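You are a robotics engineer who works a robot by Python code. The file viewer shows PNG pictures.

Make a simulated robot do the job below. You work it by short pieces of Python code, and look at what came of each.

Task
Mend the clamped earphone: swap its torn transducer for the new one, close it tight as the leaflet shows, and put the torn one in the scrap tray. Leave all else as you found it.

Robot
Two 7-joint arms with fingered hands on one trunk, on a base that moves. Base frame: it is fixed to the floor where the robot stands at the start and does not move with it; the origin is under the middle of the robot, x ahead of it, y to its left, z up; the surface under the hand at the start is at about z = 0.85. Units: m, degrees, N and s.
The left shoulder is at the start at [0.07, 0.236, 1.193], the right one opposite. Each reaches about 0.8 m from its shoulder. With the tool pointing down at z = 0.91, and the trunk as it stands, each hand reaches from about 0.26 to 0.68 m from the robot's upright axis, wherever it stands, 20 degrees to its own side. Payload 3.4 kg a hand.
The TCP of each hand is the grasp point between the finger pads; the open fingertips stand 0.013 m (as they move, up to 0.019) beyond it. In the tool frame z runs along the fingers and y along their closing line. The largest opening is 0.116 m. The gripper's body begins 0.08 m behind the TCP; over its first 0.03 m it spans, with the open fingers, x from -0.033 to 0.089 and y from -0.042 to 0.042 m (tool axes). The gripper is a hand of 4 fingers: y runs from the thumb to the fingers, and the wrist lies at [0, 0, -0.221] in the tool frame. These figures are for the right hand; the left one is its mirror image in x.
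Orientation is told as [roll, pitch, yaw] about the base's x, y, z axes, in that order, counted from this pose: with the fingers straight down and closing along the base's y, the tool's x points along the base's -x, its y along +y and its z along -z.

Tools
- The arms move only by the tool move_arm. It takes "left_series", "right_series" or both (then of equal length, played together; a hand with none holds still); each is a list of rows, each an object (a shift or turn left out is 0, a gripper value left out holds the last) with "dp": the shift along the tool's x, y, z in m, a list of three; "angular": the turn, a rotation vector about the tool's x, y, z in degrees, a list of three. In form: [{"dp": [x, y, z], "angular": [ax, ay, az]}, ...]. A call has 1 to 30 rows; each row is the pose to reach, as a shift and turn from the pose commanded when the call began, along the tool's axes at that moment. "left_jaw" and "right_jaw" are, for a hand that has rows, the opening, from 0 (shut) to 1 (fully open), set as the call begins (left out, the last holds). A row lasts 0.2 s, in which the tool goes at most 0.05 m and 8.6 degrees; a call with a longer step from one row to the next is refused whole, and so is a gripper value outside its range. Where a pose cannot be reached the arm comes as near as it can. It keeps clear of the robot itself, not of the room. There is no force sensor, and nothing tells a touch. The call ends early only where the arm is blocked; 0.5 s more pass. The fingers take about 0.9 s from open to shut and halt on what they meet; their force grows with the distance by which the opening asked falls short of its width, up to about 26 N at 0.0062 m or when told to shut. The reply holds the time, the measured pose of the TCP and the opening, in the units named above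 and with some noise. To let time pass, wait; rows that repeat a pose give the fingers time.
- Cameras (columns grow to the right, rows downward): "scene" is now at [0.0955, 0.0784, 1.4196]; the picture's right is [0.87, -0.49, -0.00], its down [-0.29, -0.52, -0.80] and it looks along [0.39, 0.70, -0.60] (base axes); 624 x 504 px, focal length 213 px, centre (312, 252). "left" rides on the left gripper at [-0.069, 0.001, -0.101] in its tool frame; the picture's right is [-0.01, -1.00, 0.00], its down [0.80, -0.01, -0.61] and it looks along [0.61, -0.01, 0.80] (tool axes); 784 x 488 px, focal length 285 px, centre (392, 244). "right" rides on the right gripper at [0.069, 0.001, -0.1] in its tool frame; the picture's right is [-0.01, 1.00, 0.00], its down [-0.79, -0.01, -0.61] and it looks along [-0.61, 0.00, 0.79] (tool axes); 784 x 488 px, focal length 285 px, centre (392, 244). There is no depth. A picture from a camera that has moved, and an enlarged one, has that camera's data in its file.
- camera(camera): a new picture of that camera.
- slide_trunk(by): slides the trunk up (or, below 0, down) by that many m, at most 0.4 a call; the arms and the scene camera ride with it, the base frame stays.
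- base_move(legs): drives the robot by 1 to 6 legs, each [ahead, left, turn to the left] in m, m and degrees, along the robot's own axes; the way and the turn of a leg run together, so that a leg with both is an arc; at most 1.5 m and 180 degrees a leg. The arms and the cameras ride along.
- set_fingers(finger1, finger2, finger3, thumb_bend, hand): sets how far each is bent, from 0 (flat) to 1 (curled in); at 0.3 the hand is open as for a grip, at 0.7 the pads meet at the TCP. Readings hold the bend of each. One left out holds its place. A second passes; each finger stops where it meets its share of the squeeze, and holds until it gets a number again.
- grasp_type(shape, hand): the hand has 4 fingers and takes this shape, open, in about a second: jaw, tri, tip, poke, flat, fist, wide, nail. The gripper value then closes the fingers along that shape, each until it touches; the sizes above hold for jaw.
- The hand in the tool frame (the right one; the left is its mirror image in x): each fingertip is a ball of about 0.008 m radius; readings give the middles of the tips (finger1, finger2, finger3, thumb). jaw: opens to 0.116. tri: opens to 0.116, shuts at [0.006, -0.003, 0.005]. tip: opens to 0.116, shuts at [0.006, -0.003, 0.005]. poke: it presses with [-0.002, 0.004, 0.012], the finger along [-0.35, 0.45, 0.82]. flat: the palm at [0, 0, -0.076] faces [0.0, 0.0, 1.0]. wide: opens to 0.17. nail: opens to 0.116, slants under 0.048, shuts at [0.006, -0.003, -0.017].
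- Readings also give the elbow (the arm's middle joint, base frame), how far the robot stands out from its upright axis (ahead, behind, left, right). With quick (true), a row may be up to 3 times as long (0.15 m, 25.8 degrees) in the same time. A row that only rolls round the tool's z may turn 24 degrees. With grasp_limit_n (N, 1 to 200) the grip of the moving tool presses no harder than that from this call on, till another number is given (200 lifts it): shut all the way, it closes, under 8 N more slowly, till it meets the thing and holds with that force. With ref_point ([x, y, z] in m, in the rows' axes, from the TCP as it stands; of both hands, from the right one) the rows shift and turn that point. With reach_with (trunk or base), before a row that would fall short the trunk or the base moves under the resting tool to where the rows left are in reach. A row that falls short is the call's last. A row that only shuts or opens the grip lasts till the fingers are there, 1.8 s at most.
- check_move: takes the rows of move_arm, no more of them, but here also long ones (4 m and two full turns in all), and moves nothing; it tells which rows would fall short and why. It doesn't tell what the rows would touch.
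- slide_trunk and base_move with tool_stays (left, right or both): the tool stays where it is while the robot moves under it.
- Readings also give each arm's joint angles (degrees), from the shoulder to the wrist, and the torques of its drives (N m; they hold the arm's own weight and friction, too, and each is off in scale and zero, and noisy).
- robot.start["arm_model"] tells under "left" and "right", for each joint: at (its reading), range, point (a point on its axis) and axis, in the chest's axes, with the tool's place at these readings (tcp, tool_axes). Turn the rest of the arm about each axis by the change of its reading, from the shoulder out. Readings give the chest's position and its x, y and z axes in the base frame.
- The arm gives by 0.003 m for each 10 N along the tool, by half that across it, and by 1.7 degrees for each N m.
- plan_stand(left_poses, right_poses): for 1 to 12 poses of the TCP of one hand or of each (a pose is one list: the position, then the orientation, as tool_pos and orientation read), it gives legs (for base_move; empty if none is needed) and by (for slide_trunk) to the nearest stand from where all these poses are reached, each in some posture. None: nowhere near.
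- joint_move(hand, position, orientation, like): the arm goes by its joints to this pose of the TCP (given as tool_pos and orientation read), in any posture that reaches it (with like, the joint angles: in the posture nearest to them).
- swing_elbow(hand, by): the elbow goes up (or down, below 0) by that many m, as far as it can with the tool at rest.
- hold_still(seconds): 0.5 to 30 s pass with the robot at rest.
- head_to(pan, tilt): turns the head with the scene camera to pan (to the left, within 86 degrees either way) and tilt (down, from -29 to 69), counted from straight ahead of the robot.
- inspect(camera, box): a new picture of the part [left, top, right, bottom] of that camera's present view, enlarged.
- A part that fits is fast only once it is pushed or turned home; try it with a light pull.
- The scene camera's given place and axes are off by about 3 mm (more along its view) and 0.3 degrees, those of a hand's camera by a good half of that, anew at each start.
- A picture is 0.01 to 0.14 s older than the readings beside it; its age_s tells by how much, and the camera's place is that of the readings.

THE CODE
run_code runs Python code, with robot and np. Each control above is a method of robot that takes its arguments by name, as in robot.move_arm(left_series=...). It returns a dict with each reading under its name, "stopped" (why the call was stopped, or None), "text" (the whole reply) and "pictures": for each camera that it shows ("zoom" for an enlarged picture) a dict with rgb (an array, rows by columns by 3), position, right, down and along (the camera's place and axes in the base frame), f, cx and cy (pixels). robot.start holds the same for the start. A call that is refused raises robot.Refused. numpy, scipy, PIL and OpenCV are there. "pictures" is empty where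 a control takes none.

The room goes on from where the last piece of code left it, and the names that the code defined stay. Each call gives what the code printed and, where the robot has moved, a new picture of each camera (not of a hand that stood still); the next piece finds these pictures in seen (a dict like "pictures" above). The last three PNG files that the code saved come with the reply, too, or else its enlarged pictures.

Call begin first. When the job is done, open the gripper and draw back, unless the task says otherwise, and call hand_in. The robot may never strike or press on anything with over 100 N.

Request:
begin()

```text
The code runs in /workdir/runs/start0.
clock: 0.0
left_tool_pos: [0.3388, 0.457, 1.0152]
left_orientation: [0.0, 0.2, 0.1]
left_opening: 0.1159
left_shape: jaw
left_bend: [0.3, 0.3, 0.3, 0.3]
left_fingertips: [[-0.0187, 0.0661, 0.0055], [0.0191, 0.0652, 0.0051], [0.0188, -0.066, 0.0054], [-0.0186, -0.0655, 0.0051]]
left_joint angles: [23.0, 120.3, -32.2, 117.7, -67.3, 72.6, -80.1]
left_joint torques: [2.58, 9.0, 5.16, -2.62, 0.04, -0.03, 0.14]
left_elbow: [0.0451, 0.4829, 1.3165]
right_tool_pos: [0.5014, 0.0081, 1.1218]
right_orientation: [0.0, 0.2, 0.0]
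right_opening: 0.1159
right_shape: jaw
right_bend: [0.3, 0.3, 0.3, 0.3]
right_fingertips: [[0.0193, 0.0662, 0.0049], [-0.0189, 0.0658, 0.0047], [-0.0184, -0.066, 0.0046], [0.0194, -0.0654, 0.0052]]
right_joint angles: [122.9, 3.9, -111.4, 65.4, -52.7, 88.6, 144.8]
right_joint torques: [9.49, 4.36, 3.56, -4.59, -0.01, 0.12, -0.06]
right_elbow: [0.3071, -0.2304, 1.3321]
trunk travel left (down, up): [-0.7, 0.24]
robot x, y, heading: [0.0048, 0.0004, -0.0]
stands out: [0.552, 0.263, 0.549, 0.299]
chest position: [0.0024, 0.0017, 1.1934]
chest axes: [[1.0, 0.0, -0.0022], [0.0, 1.0, -0.0017], [0.0022, 0.0017, 1.0]]
head pan, tilt: [60.8, 36.8]
at 0 s; pictures: scene, right, left
```

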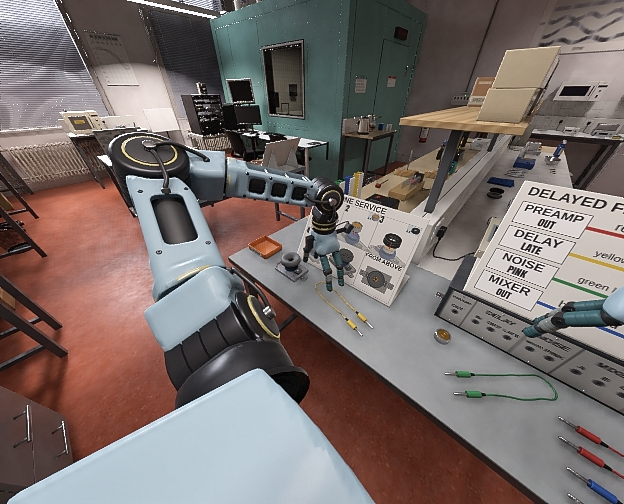

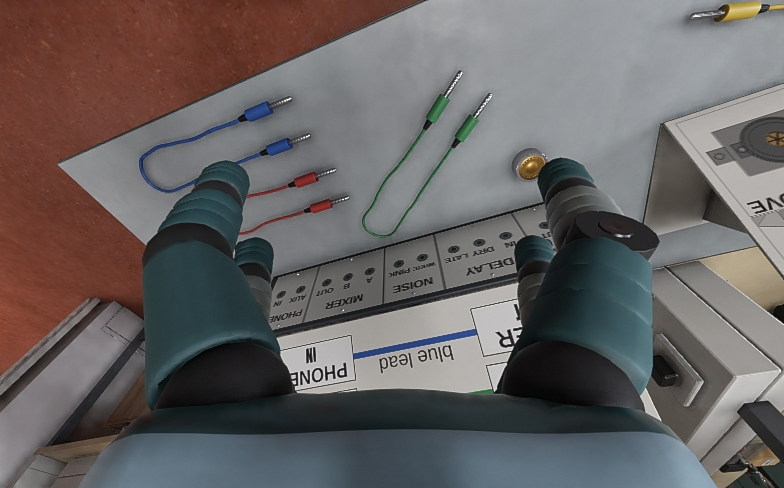

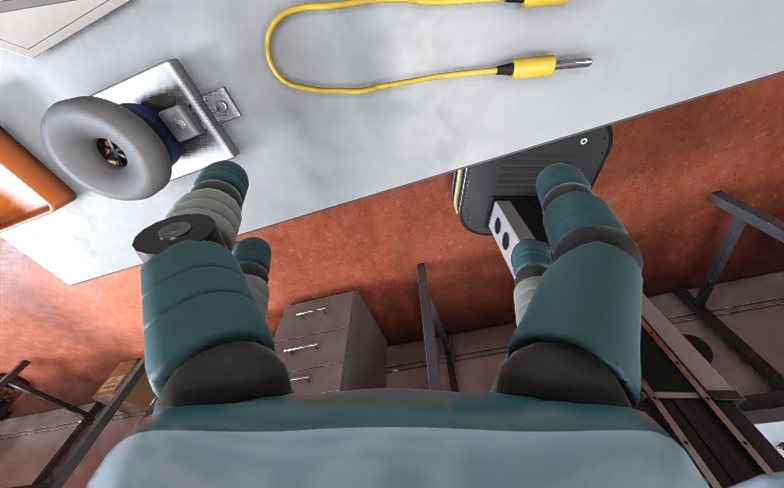

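```python
import json
from PIL import Image
print(robot.start.keys())
print(json.dumps(robot.start['arm_model'],default=str))
for k,v in robot.start['pictures'].items():
    print(k,{a:b for a,b in v.items() if a!='rgb'})
r=robot.inspect(camera='scene',box=[300,180,440,310])
Image.fromarray(r['pictures']['zoom']['rgb']).save('a.png')
r=robot.inspect(camera='scene',box=[235,220,335,300])
Image.fromarray(r['pictures']['zoom']['rgb']).save('b.png')
r=robot.inspect(camera='left',box=[0,40,260,230])
Image.fromarray(r['pictures']['zoom']['rgb']).save('c.png')
print(r['text'])
```

```text
dict_keys(['stopped', 'text', 'clock', 'left_tool_pos', 'left_orientation', 'left_opening', 'left_shape', 'left_bend', 'left_fingertips', 'left_joint angles', 'left_joint torques', 'left_elbow', 'right_tool_pos', 'right_orientation', 'right_opening', 'right_shape', 'right_bend', 'right_fingertips', 'right_joint angles', 'right_joint torques', 'right_elbow', 'trunk travel left (down, up)', 'robot x, y, heading', 'stands out', 'chest position', 'chest axes', 'head pan, tilt', 'pictures', 'arm_model'])
{"left": {"at": [23.04, 120.35, -32.17, 117.72, -67.33, 72.65, -80.12], "range": [[-66.0, 170.0], [-23.0, 147.0], [-147.0, 147.0], [2.0, 144.0], [-164.0, 164.0], [-115.0, 115.0], [-172.0, 172.0]], "point": [[0.0674, 0.1672, 0.0005], [0.0674, 0.2341, 0.0006], [0.051, 0.3049, 0.0389], [0.0405, 0.4776, 0.1255], [0.1397, 0.4873, 0.1075], [0.3339, 0.4537, 0.0465], [0.3341, 0.4538, -0.0085]], "axis": [[0.0, -1.0, -0.0017], [0.9194, -0.0007, 0.3934], [0.1988, -0.8622, -0.4659], [-0.2021, 0.4291, -0.8803], [-0.9414, 0.1628, 0.2955], [0.1714, 0.9852, 0.0031], [-0.0034, -0.0026, 1.0]], "slides": [false, false, false, false, false, false, false], "tcp": [0.3347, 0.4543, -0.175], "tool_axes": [[-1.0, -0.0001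, -0.0034], [-0.0002, 1.0, 0.0026], [0.0034, 0.0026, -1.0]]}, "right": {"at": [122.9, 3.86, -111.44, 65.44, -52.7, 88.62, 144.78], "range": [[-66.0, 170.0], [-23.0, 147.0], [-147.0, 147.0], [2.0, 144.0], [-164.0, 164.0], [-115.0, 115.0], [-172.0, 172.0]], "point": [[0.0674, -0.1712, 0.0], [0.0674, -0.2381, -0.0002], [0.136, -0.2437, 0.0445], [0.3034, -0.2301, 0.1408], [0.3782, -0.1636, 0.1562], [0.4972, 0.0049, 0.152], [0.4974, 0.0051, 0.097]], "axis": [[0.0, -1.0, -0.0017], [0.545, 0.0014, -0.8384], [0.8365, -0.0682, 0.5437], [-0.4867, 0.3634, 0.7944], [0.5767, 0.8167, -0.0203], [-0.8169, 0.5767, -0.0014], [0.0033, 0.0022, -1.0]], "slides": [false, false, false, false, false, false, false], "tcp": [0.4979, 0.0054, -0.0694], "tool_axes": [[-1.0, 0.0, -0.0033], [0.0, 1.0, 0.0022], [0.0033, 0.0022, -1.0]]}}
scene {'position': array([0.0955, 0.0784, 1.4196]), 'right': array([ 0.8732, -0.4874, -0.0011]), 'down': array([-0.2935, -0.524 , -0.7995]), 'along': array([ 0.3891,  0.6985, -0.6006]), 'f': 212.6, 'cx': 312.0, 'cy': 252.0, 'age_s': 0.023}
right {'position': array([0.4346, 0.0094, 1.2237]), 'right': array([ 0.0088,  1.    , -0.0022]), 'down': array([ 0.7957, -0.0057,  0.6056]), 'along': array([ 0.6056, -0.0071, -0.7957]), 'f': 285.2, 'cx': 392.0, 'cy': 244.0, 'age_s': 0.024}
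left {'position': array([0.4083, 0.4591, 1.1157]), 'right': array([ 9.3e-03, -1.0e+00,  5.0e-04]), 'down': array([-0.7939, -0.007 ,  0.608 ]), 'along': array([-0.608 , -0.0061, -0.794 ]), 'f': 285.2, 'cx': 392.0, 'cy': 244.0, 'age_s': 0.025}
2.57 times; it has an f, cx and cy of its own
at 0 s; pictures: a.png, b.png, c.png
```

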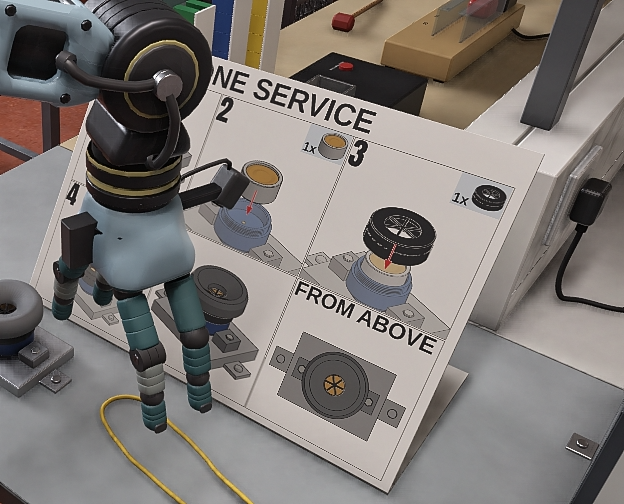

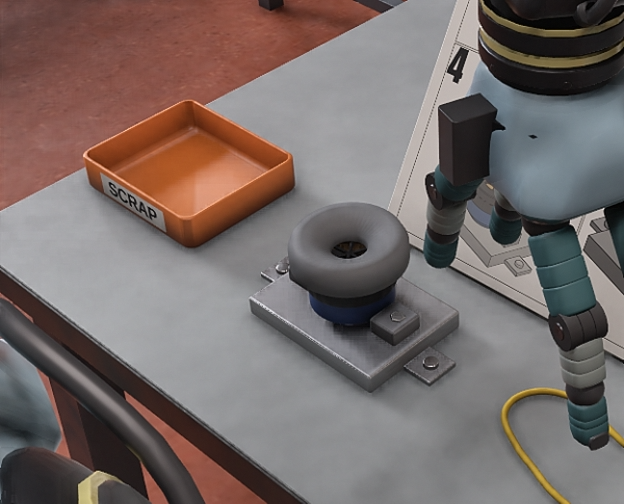

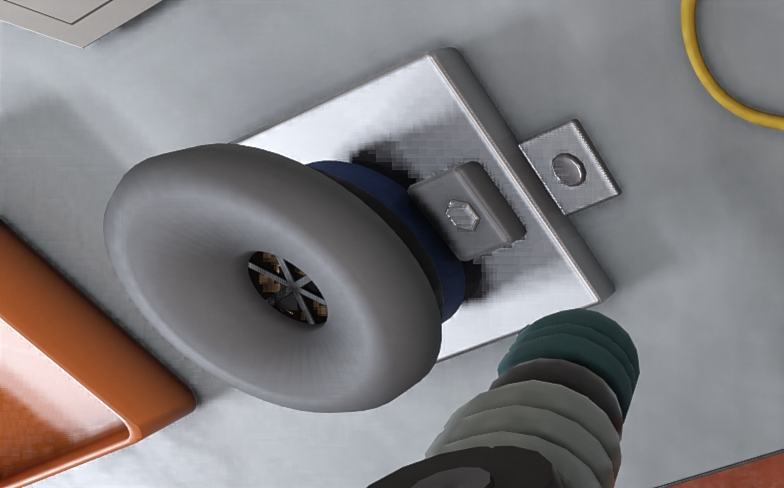

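```python
import numpy as np, cv2
from scipy.spatial.transform import Rotation as Ro
np.set_printoptions(precision=4,suppress=True,linewidth=150)
R0=np.diag([-1.,1,-1])
def Rof(o): return Ro.from_euler('xyz',o,degrees=True).as_matrix()@R0
def oof(R): return Ro.from_matrix(R@R0.T).as_euler('xyz',degrees=True)
def ray(p,u,v):
    d=p['along']+p['right']*(u-p['cx'])/p['f']+p['down']*(v-p['cy'])/p['f']
    return np.array(p['position']),d/np.linalg.norm(d)
def onz(p,u,v,z):
    o,d=ray(p,u,v); return o+d*(z-o[2])/d[2]
def proj(p,X):
    X=np.asarray(X,float)-p['position']; 
    M=np.linalg.inv(np.array([p['right'],p['down'],p['along']]).T)
    c=X@M.T
    return np.stack([p['cx']+p['f']*c[...,0]/c[...,2],p['cy']+p['f']*c[...,1]/c[...,2]],-1)
def tri(*obs):
    A=np.zeros((3,3));b=np.zeros(3);L=[]
    for p,u,v in obs:
        o,d=ray(p,u,v);M=np.eye(3)-np.outer(d,d);A+=M;b+=M@o;L.append((o,M))
    X=np.linalg.solve(A,b)
    return X,[float(np.linalg.norm(M@(X-o))) for o,M in L]
S0=robot.start['pictures']
sc=S0['scene'];lc=S0['left'];rc=S0['right']
print('earphone hole',tri((sc,291,260),(lc,113,152)))
print('yellow plug tip',tri((sc,362.5,335),(lc,593,62)))
print('new transducer',tri((sc,442,334),(rc,531,164)))
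print('green tip',tri((sc,444,373),(rc,461,71)))
for n,uv in dict(tray=(265,247),edge1=(229,259),edge2=(520,490),leafL=(297,259),leafR=(390,306),new=(442,338)).items(): print(n,onz(sc,*uv,0.85))
print('leaf corner',onz(lc,31,58,0.85))
print('edge',onz(lc,73,284,0.85),onz(lc,783,72,0.85))
print('edge',onz(rc,58,163,0.85),onz(rc,420,2,0.85))
```

```text
earphone hole (array([0.3319, 0.6657, 0.908 ]), [0.0016465949630904383, 0.0016465949630903463])
yellow plug tip (array([0.3884, 0.3086, 0.8642]), [0.000308588953054724, 0.00030858895305466654])
new transducer (array([0.5811, 0.1933, 0.8677]), [0.0064253084807095965, 0.006425308480709677])
green tip (array([0.4762, 0.104 , 0.8822]), [0.024550006059385517, 0.02455000605938548])
tray [0.2943 0.8801 0.85  ]
edge1 [0.1305 0.8708 0.85  ]
edge2 [ 0.4437 -0.0605  0.85  ]
leafL [0.3843 0.7287 0.85  ]
leafR [0.5453 0.3523 0.85  ]
new [0.591  0.1945 0.85  ]
leaf corner [0.3855 0.7411 0.85  ]
edge [0.1349 0.8754 0.85  ] [0.3816 0.1446 0.85  ]
edge [ 0.5776 -0.4462  0.85  ] [0.415  0.0368 0.85  ]
at 0 s; pictures: none, as the robot has not moved
```

```python
ST={'r':robot.start}
CMD={h:(np.array(robot.start[h+'_tool_pos']),Rof(robot.start[h+'_orientation'])) for h in('left','right')}
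def upd(r):
    if 'left_tool_pos' in r: ST['r']=r
    return r
def meas(h):
    r=ST['r']; return np.array(r[h+'_tool_pos']),Rof(r[h+'_orientation'])
def sync(h=None):
    for k in ([h] if h else ['left','right']): CMD[k]=meas(k)
def rows_to(h,wps,step=0.03,astep=7.5,ref=None):
    p0,Ra=CMD[h]; rows=[]; pp,Rp=p0,Ra
    for p,R in wps:
        p=np.array(p,float) if p is not None else pp; R=Rp if R is None else R
        rv=Ro.from_matrix(Rp.T@R).as_rotvec()
        n=max(1,int(np.ceil(np.linalg.norm(p-pp)/step-1e-6)),int(np.ceil(np.degrees(np.linalg.norm(rv))/astep-1e-6)))
        for i in range(1,n+1):
            q=pp+(p-pp)*i/n; Q=Rp@Ro.from_rotvec(rv*i/n).as_matrix()
            rows.append((q,Q))
        pp,Rp=p,R
    return rows
def enc(h,rows):
    p0,Ra=CMD[h]
    return [{'dp':(Ra.T@(q-p0)).tolist(),'angular':np.degrees(Ro.from_matrix(Ra.T@Q).as_rotvec()).tolist()} for q,Q in rows]
def show(h,r=None):
    r=r or ST['r']
    print(h,'t',r['clock'],'pos',r[h+'_tool_pos'],'ori',r[h+'_orientation'],'open',r[h+'_opening'],'q',r[h+'_joint angles'],'stopped',r['stopped'])
def play(h,rows,jaw=None,quiet=False,**kw):
    r=None
    for i in range(0,len(rows),30):
        ch=rows[i:i+30]; a={h+'_series':enc(h,ch)}; a.update(kw)
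        if jaw is not None and i==0: a[h+'_jaw']=jaw
        r=upd(robot.move_arm(**a))
        if r['stopped']:
            print('STOPPED',r['stopped']); print(r['text']); sync(h); break
        CMD[h]=ch[-1]
    if not quiet: show(h,r)
    return r
def go(h,p=None,R=None,jaw=None,step=0.03,astep=7.5,**kw):
    return play(h,rows_to(h,[(p,R)],step,astep),jaw,**kw)
def chk(h,wps):
    rows=[(np.array(p,float),R) for p,R in wps]
    return robot.check_move(**{h+'_series':enc(h,rows)})['text']
def zoom(cam,box,name=None):
    z=robot.inspect(camera=cam,box=[int(round(b)) for b in box])['pictures']['zoom']
    if name: Image.fromarray(z['rgb']).save(name)
    return z
r=go('left',[0.20,0.55,1.08])
print(r['text'])
zoom('scene',[295,180,440,310],'a.png')
```

```text
left t 2.6 pos [0.2001, 0.5489, 1.0805] ori [-0.1, 0.2, 0.1] open 0.1159 q [60.9, 138.0, -59.8, 116.4, -66.8, 88.9, -106.1] stopped None
clock: 2.6
left_tool_pos: [0.2001, 0.5489, 1.0805]
left_orientation: [-0.1, 0.2, 0.1]
left_opening: 0.1159
left_shape: jaw
left_bend: [0.3, 0.3, 0.3, 0.3]
left_fingertips: [[-0.0187, 0.0661, 0.0055], [0.0191, 0.0652, 0.0051], [0.0188, -0.066, 0.0054], [-0.0186, -0.0655, 0.0051]]
left_joint angles: [60.9, 138.0, -59.8, 116.4, -66.8, 88.9, -106.1]
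left_joint torques: [-2.13, 5.6, 5.6, -2.54, 0.14, 0.06, 0.12]
left_elbow: [-0.0839, 0.4396, 1.2995]
right_tool_pos: [0.5011, 0.0081, 1.1213]
right_orientation: [0.0, 0.2, 0.0]
right_opening: 0.1159
right_shape: jaw
right_bend: [0.3, 0.3, 0.3, 0.3]
right_fingertips: [[0.0193, 0.0662, 0.0049], [-0.0189, 0.0658, 0.0047], [-0.0184, -0.066, 0.0046], [0.0194, -0.0654, 0.0052]]
right_joint angles: [122.7, 3.8, -111.5, 65.4, -52.7, 88.6, 144.7]
right_joint torques: [9.24, 4.58, 3.73, -4.38, 0.01, 0.07, -0.05]
right_elbow: [0.3091, -0.2292, 1.3343]
left joints allow a turn about the tool's z of: [70.0, -280.0]
trunk travel left (down, up): [-0.7, 0.24]
robot x, y, heading: [0.0048, 0.0004, -0.0]
stands out: [0.552, 0.263, 0.625, 0.299]
chest position: [0.0023, 0.0018, 1.1941]
chest axes: [[1.0, 0.0, -0.0016], [0.0, 1.0, -0.0017], [0.0016, 0.0017, 1.0]]
head pan, tilt: [60.8, 36.8]
at 3 s; pictures: scene, left, a.png
```

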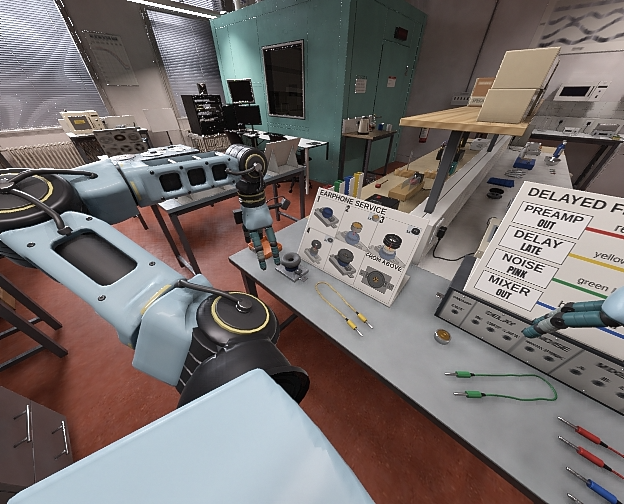

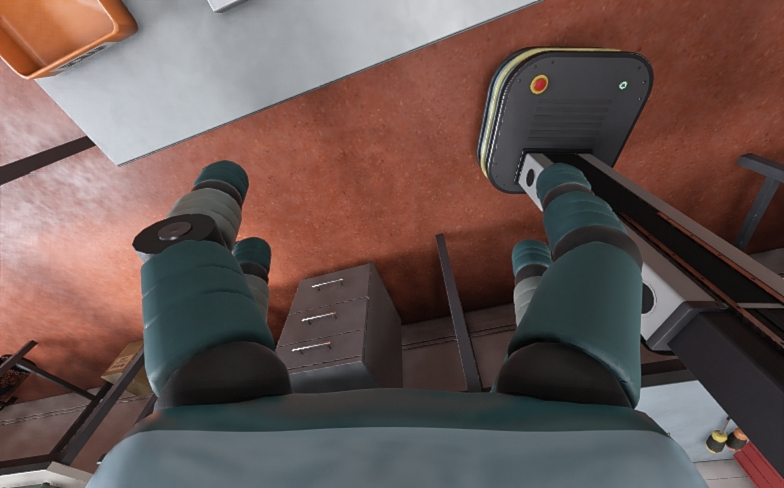

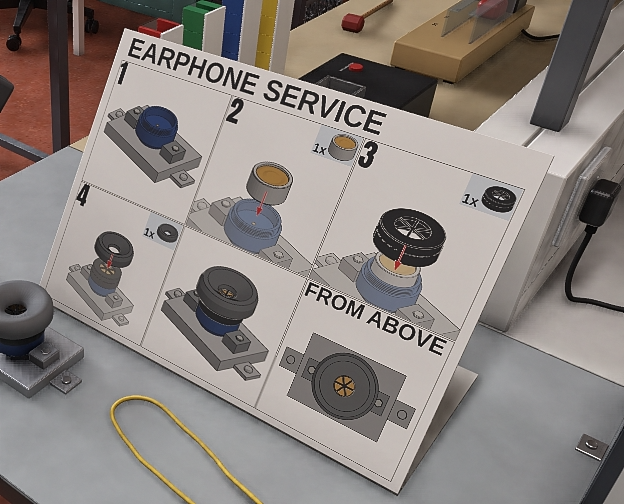

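```python
zoom('scene',[305,195,375,250],'a.png')
zoom('scene',[355,210,425,275],'b.png')
zoom('scene',[298,225,368,285],'c.png')
```

```text
at 3 s; pictures: a.png, b.png, c.png
```

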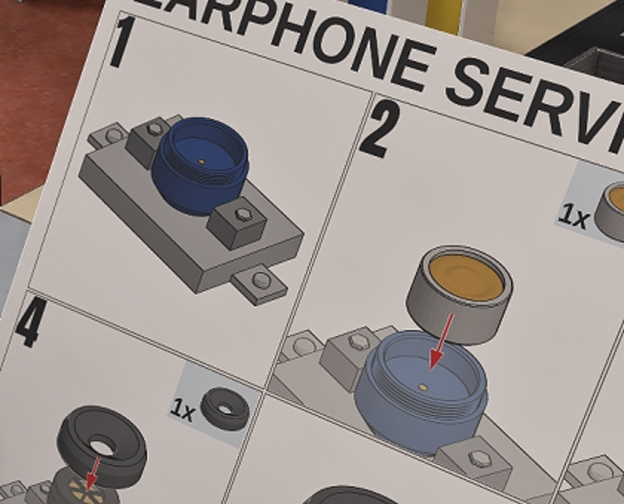

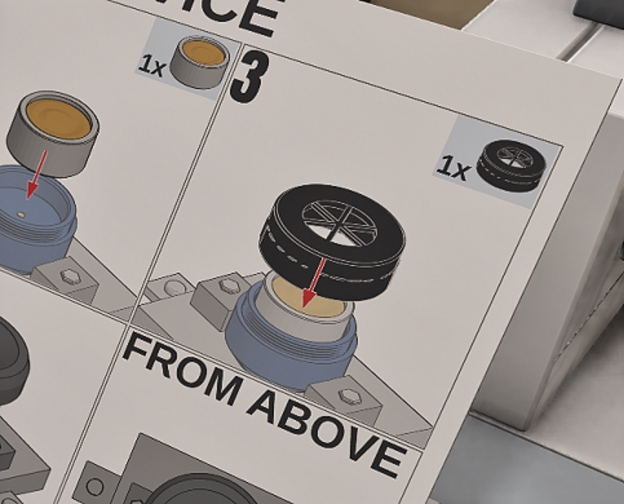

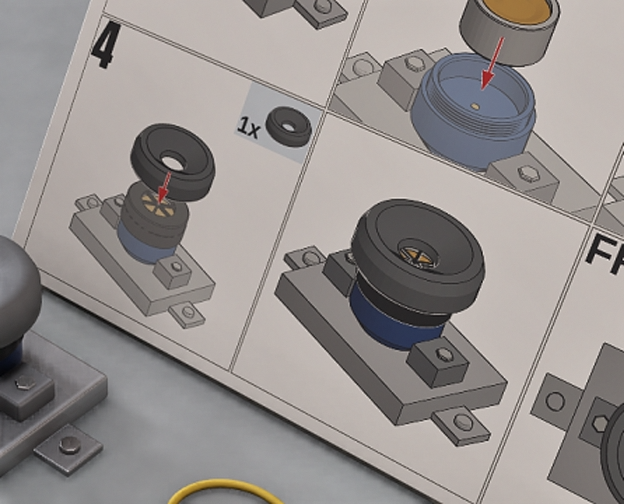

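```python
p=seen['left']
for n,uv in dict(cab1=(372,263),cab2=(402,325),cab3=(402,388),leg=(440,235),basefl=(505,60),basefr=(640,55),basebl=(485,190)).items(): print(n,onz(p,*uv,0.0),onz(p,*uv,0.25),onz(p,*uv,0.6))
zoom('right',[480,120,590,200],'a.png')
zoom('scene',[410,310,475,362],'b.png')
print(chk('right',[([0.36,-0.25,1.10],Rof([0,0,0]))]))
r=upd(robot.head_to(pan=30,tilt=45))
```

```text
cab1 [-0.7685  0.6511  0.    ] [-0.549   0.6294  0.25  ] [-0.2415  0.5991  0.6   ]
cab2 [-1.3166  0.4709  0.    ] [-0.981   0.4874  0.25  ] [-0.5111  0.5105  0.6   ]
cab3 [-2.1801  0.447  -0.    ] [-1.6617  0.4685  0.25  ] [-0.936   0.4987  0.6   ]
leg [-0.5772  0.2978  0.    ] [-0.3981  0.3509  0.25  ] [-0.1474  0.4253  0.6   ]
basefl [0.1754 0.1525 0.    ] [0.1952 0.2364 0.25  ] [0.2229 0.3538 0.6   ]
basefr [ 0.1929 -0.3114  0.    ] [ 0.209  -0.1293  0.25  ] [0.2315 0.1256 0.6   ]
basebl [-0.3239  0.1201  0.    ] [-0.1984  0.2108  0.25  ] [-0.0228  0.3379  0.6   ]
every row is in reach
right fingertips at the last pose, as now bent (base frame): [[0.341, -0.184, 1.095], [0.379, -0.184, 1.095], [0.379, -0.316, 1.095], [0.341, -0.316, 1.095]]
at 4 s; pictures: scene, a.png, b.png
```

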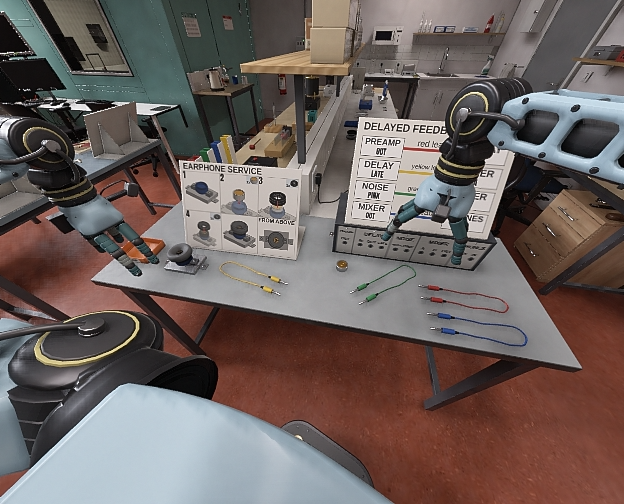

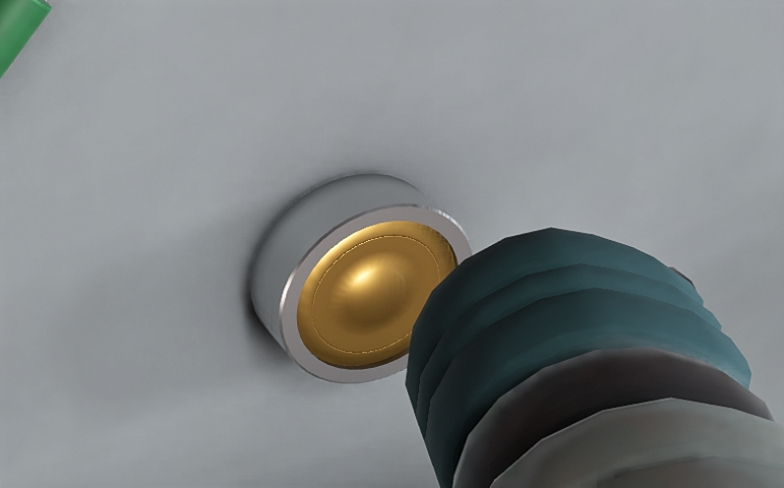

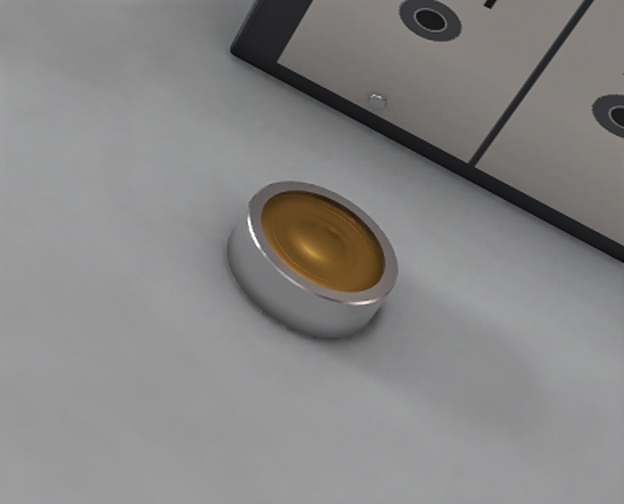

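```python
go('right',[0.34,-0.25,1.10],Rof([0,0,0]))
go('left',[0.28,0.42,1.08],Rof([0,0,0]))
r=upd(robot.base_move(legs=[[-0.068,0.428,0],[0,0,18.6]]))
sync(); print(r['text'])
r=upd(robot.head_to(pan=12,tilt=48))
```

```text
right t 7.4 pos [0.3408, -0.2527, 1.0996] ori [0.0, 0.2, 0.0] open 0.1159 q [145.2, 70.3, -121.7, 129.3, -63.7, 95.9, 145.4] stopped None
left t 10.0 pos [0.2806, 0.4197, 1.0819] ori [-0.1, 0.2, 0.1] open 0.1159 q [50.3, 123.4, -38.7, 129.3, -63.7, 89.2, -74.8] stopped None
clock: 13.7
left_tool_pos: [0.0781, 0.9113, 1.082]
left_orientation: [-0.1, 0.2, 17.3]
left_opening: 0.1159
left_shape: jaw
left_bend: [0.3, 0.3, 0.3, 0.3]
left_fingertips: [[-0.0187, 0.0661, 0.0055], [0.0191, 0.0652, 0.0051], [0.0188, -0.066, 0.0054], [-0.0186, -0.0655, 0.0051]]
left_joint angles: [50.5, 123.5, -38.7, 129.3, -63.7, 89.2, -74.8]
left_joint torques: [-0.08, 5.13, 5.14, -3.27, -0.01, 0.07, 0.21]
left_elbow: [-0.2246, 0.8724, 1.2967]
right_tool_pos: [0.3362, 0.2874, 1.0996]
right_orientation: [0.0, -0.1, 17.5]
right_opening: 0.1159
right_shape: jaw
right_bend: [0.3, 0.3, 0.3, 0.3]
right_fingertips: [[0.0193, 0.0662, 0.0049], [-0.0189, 0.0658, 0.0047], [-0.0184, -0.066, 0.0046], [0.0194, -0.0654, 0.0052]]
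right_joint angles: [145.3, 70.7, -121.6, 129.7, -63.9, 95.8, 145.4]
right_joint torques: [4.38, -5.02, 4.07, -3.1, -0.01, 0.11, -0.07]
right_elbow: [0.2221, 0.0054, 1.2752]
trunk travel left (down, up): [-0.699, 0.241]
robot x, y, heading: [-0.0646, 0.4261, 17.4]
stands out: [0.389, 0.263, 0.545, 0.555]
chest position: [-0.0634, 0.4269, 1.1915]
chest axes: [[0.9544, 0.2986, -0.0011], [-0.2986, 0.9544, -0.0008], [0.0008, 0.0011, 1.0]]
head pan, tilt: [30.0, 45.1]
at 15 s; pictures: scene, right, left
```

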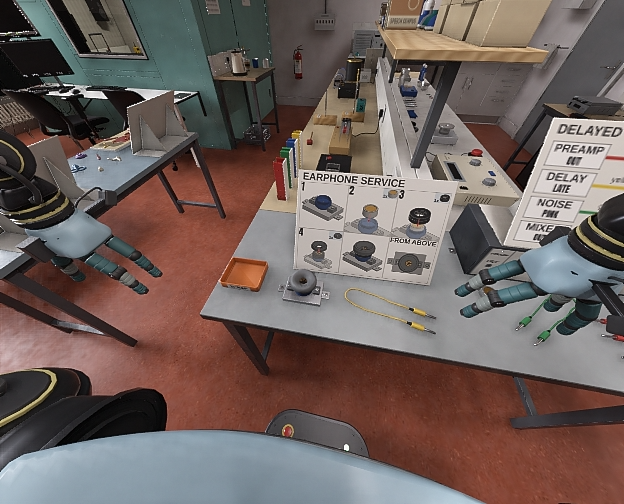

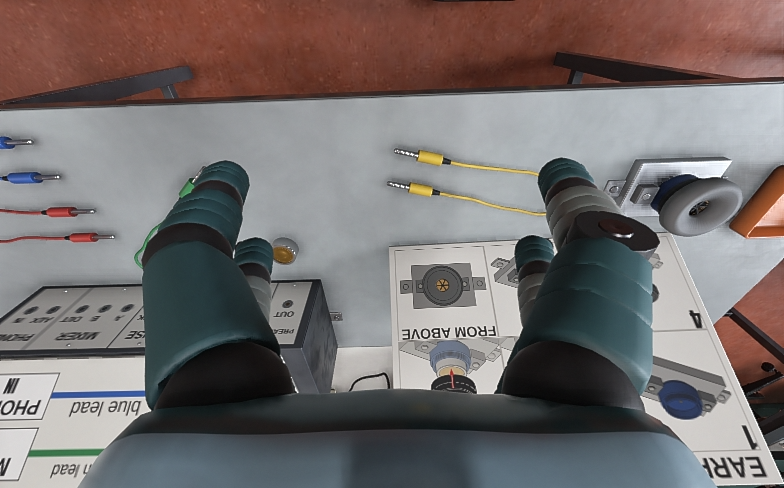

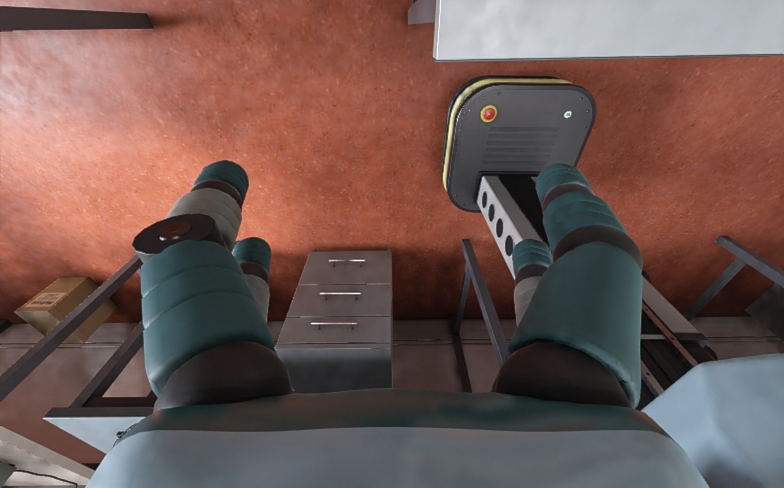

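```python
zl=zoom('scene',[290,165,450,290],'a.png')
ze=zoom('scene',[272,258,334,308],'b.png')
zr=zoom('right',[600,140,760,250],'c.png')
for z in (ze,zr): print({a:b for a,b in z.items() if a!='rgb'})
```

```text
{'position': array([0.0535, 0.4807, 1.4021]), 'right': array([ 0.4913, -0.871 ,  0.0001]), 'down': array([-0.6476, -0.3653, -0.6687]), 'along': array([ 0.5825,  0.3285, -0.7435]), 'f': 2140.2, 'cx': 402.6, 'cy': -60.0, 'age_s': 0.026}
{'position': array([0.2696, 0.2656, 1.2002]), 'right': array([-0.2895,  0.9572,  0.0012]), 'down': array([0.7588, 0.2288, 0.6099]), 'along': array([ 0.5835,  0.1775, -0.7925]), 'f': 1265.2, 'cx': -885.7, 'cy': 461.4, 'age_s': 0.027}
at 15 s; pictures: a.png, b.png, c.png
```

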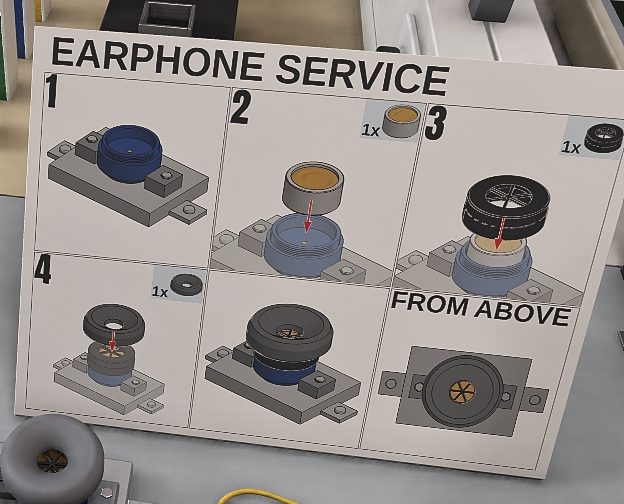

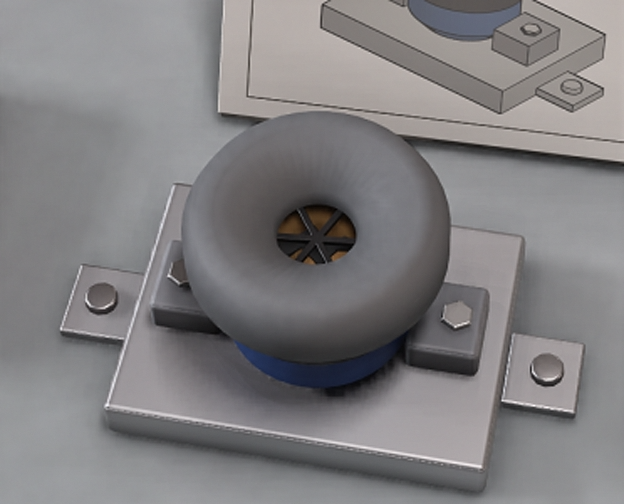

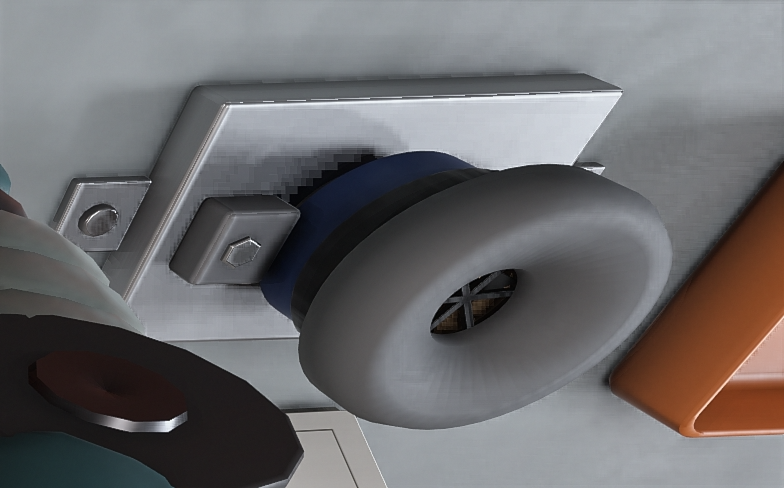

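```python
for n,(a,b) in dict(grille=((316,239),(467,298)),bolt=((456,314),(242,251)),tab=((547,368),(98,219)),nr=((485,469),(228,104)),nl=((106,407),(622,91))).items():
    print(n,tri((ze,*a),(zr,*b)))
print('cushion w',np.linalg.norm(onz(ze,182,235,0.91)-onz(ze,450,240,0.91)))
print(onz(ze,219,113,0.85),onz(ze,623,160,0.85))
for yaw in (17,107,197,-73):
    print(yaw,chk('left',[([0.332,0.666,1.02],Rof([0,0,yaw])),([0.332,0.666,0.9],Rof([0,0,yaw]))]))
```

```text
grille (array([0.3313, 0.6652, 0.9051]), [0.0023007586978881106, 0.00230075869788796])
bolt (array([0.3444, 0.6276, 0.8769]), [0.002883891085739214, 0.0028838910857390595])
tab (array([0.3534, 0.602 , 0.8548]), [0.0031272956970816433, 0.0031272956970817725])
nr (array([0.3117, 0.6004, 0.8648]), [0.00269300641033656, 0.002693006410336604])
nl (array([0.2773, 0.7033, 0.8629]), [0.0024507252749491376, 0.0024507252749489234])
cushion w 0.07373283522156585
[0.3913 0.7394 0.85  ] [0.4386 0.6175 0.85  ]
17 every row is in reach
left fingertips at the last pose, as now bent (base frame): [[0.331, 0.734, 0.896], [0.295, 0.723, 0.896], [0.334, 0.597, 0.896], [0.37, 0.608, 0.896]]
107 every row is in reach
left fingertips at the last pose, as now bent (base frame): [[0.264, 0.664, 0.895], [0.275, 0.628, 0.895], [0.401, 0.666, 0.896], [0.39, 0.703, 0.896]]
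197 every row is in reach
left fingertips at the last pose, as now bent (base frame): [[0.334, 0.597, 0.896], [0.37, 0.608, 0.896], [0.331, 0.734, 0.896], [0.295, 0.723, 0.896]]
-73 every row is in reach
left fingertips at the last pose, as now bent (base frame): [[0.401, 0.666, 0.896], [0.39, 0.703, 0.896], [0.264, 0.664, 0.895], [0.275, 0.628, 0.895]]
at 15 s; pictures: scene
```

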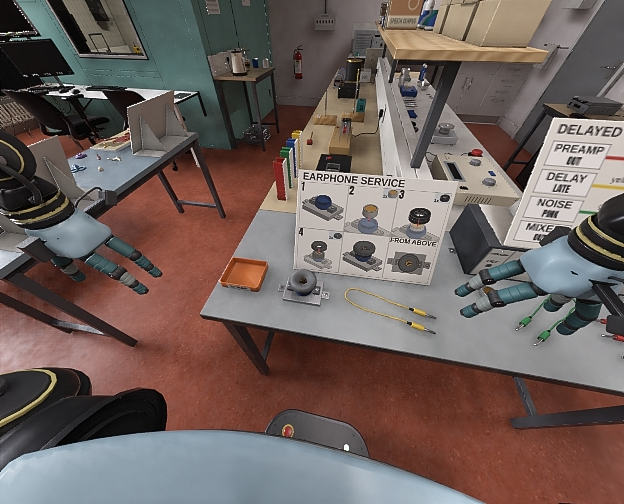

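```python
s1=seen['scene']
TL=tri((sc,319.5,187),(zl,34,26)); print(TL)
N=np.array([0.948,0.318,0]);T=np.array([-0.318,0.948,0]);Z=np.array([0,0,1.])
print('n,t',TL[0]@N,TL[0]@T)
YAW=18.5
E=np.array([0.3315,0.6655,0.905])
r=go('left',E*[1,1,0]-0.05*N+[0,0,1.04],Rof([0,0,YAW]))
print(r['text'])
```

```text
(array([0.5255, 0.7889, 1.1182]), [0.0006660754167174838, 0.0006660754167172519])
n,t 0.7490801849255346 0.580784168918385
left t 18.1 pos [0.282, 0.6488, 1.039] ori [0.3, -0.3, 18.6] open 0.1159 q [88.0, 39.8, -75.7, 116.3, -85.9, 102.5, -12.2] stopped None
clock: 18.1
left_tool_pos: [0.282, 0.6488, 1.039]
left_orientation: [0.3, -0.3, 18.6]
left_opening: 0.1159
left_shape: jaw
left_bend: [0.3, 0.3, 0.3, 0.3]
left_fingertips: [[-0.0187, 0.0661, 0.0055], [0.0191, 0.0652, 0.0051], [0.0188, -0.066, 0.0054], [-0.0186, -0.0655, 0.0051]]
left_joint angles: [88.0, 39.8, -75.7, 116.3, -85.9, 102.5, -12.2]
left_joint torques: [9.45, 0.24, 5.94, -0.55, -0.01, -0.09, 0.1]
left_elbow: [0.105, 0.8891, 1.1936]
right_tool_pos: [0.3367, 0.285, 1.0989]
right_orientation: [0.1, -0.2, 17.5]
right_opening: 0.1159
right_shape: jaw
right_bend: [0.3, 0.3, 0.3, 0.3]
right_fingertips: [[0.0193, 0.0662, 0.0049], [-0.0189, 0.0658, 0.0047], [-0.0184, -0.066, 0.0046], [0.0194, -0.0654, 0.0052]]
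right_joint angles: [144.9, 71.3, -121.5, 130.4, -64.5, 95.7, 145.7]
right_joint torques: [4.0, -6.53, 3.83, -3.43, -0.02, 0.04, -0.07]
right_elbow: [0.2227, 0.0044, 1.2778]
left joints allow a turn about the tool's z of: [160.0, -180.0]
trunk travel left (down, up): [-0.699, 0.241]
robot x, y, heading: [-0.0646, 0.4261, 17.4]
stands out: [0.492, 0.263, 0.456, 0.557]
chest position: [-0.062, 0.4271, 1.1949]
chest axes: [[0.9544, 0.2984, -0.0021], [-0.2984, 0.9544, 0.0002], [0.0021, 0.0004, 1.0]]
head pan, tilt: [12.1, 48.0]
at 18 s; pictures: scene, left
```

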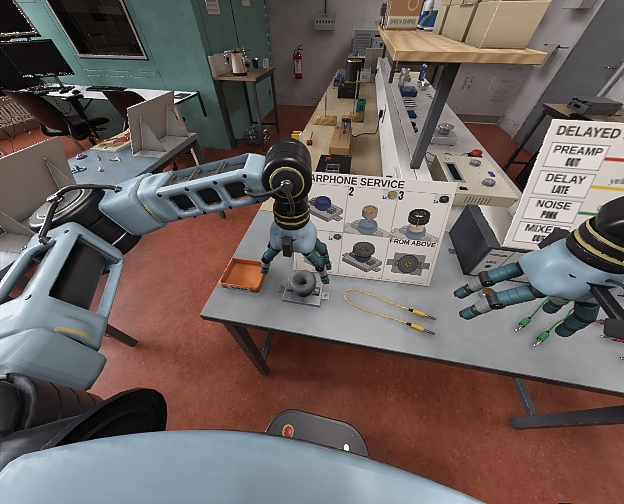

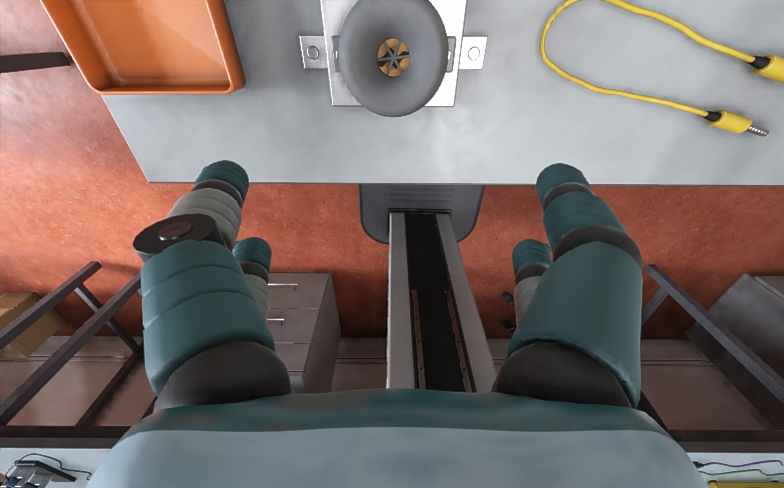

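```python
def zat(cam,X,half=40,name=None,p=None):
    p=p or robot.camera(camera=cam)['pictures'][cam]
    u,v=proj(p,X); H,W=p['rgb'].shape[:2]; hx=half*W/H
    u=np.clip(u,hx,W-hx); v=np.clip(v,half,H-half)
    return zoom(cam,[u-hx,v-half,u+hx,v+half],name)
def tile(ims,name,cols=2):
    ims=[i['rgb'] if isinstance(i,dict) else i for i in ims]
    H=max(i.shape[0] for i in ims);W=max(i.shape[1] for i in ims)
    rows=(len(ims)+cols-1)//cols; out=np.zeros((rows*H,cols*W,3),np.uint8)
    for k,i in enumerate(ims): out[k//cols*H:k//cols*H+i.shape[0],k%cols*W:k%cols*W+i.shape[1]]=i
    Image.fromarray(out).save(name)
V=[]
for yaw in (YAW-90,YAW,YAW+90,YAW+170):
    r=go('left',[E[0],E[1],0.975],Rof([0,0,yaw]))
    upd(robot.hold_still(seconds=0.5))
    full=robot.camera(camera='left')['pictures']['left']
    z=zat('left',E,42,p=full); z2=zat('left',E-[0,0,0.03],100,p=full)
    V.append(dict(full=full,z=z,z2=z2,pose=meas('left')))
tile([v['z'] for v in V],'a.png'); tile([v['z2'] for v in V],'b.png')
```

```text
left t 21.5 pos [0.3334, 0.6657, 0.9741] ori [0.1, 0.1, -71.5] open 0.1159 q [82.2, 36.9, -80.8, 104.9, -95.2, 96.0, -111.6] stopped None
left t 25.0 pos [0.332, 0.6655, 0.9757] ori [0.0, 0.2, 18.8] open 0.1159 q [83.1, 36.9, -80.3, 104.9, -94.0, 96.7, -21.2] stopped None
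left t 28.5 pos [0.3314, 0.6642, 0.9762] ori [0.0, 0.0, 108.7] open 0.1159 q [80.8, 36.7, -77.6, 105.4, -95.5, 98.4, 68.9] stopped None
left t 31.7 pos [0.3317, 0.665, 0.9763] ori [-0.1, 0.0, -171.3] open 0.1159 q [78.4, 35.9, -74.9, 104.8, -97.3, 100.4, 148.4] stopped None
at 32 s; pictures: scene, left, a.png, b.png
```

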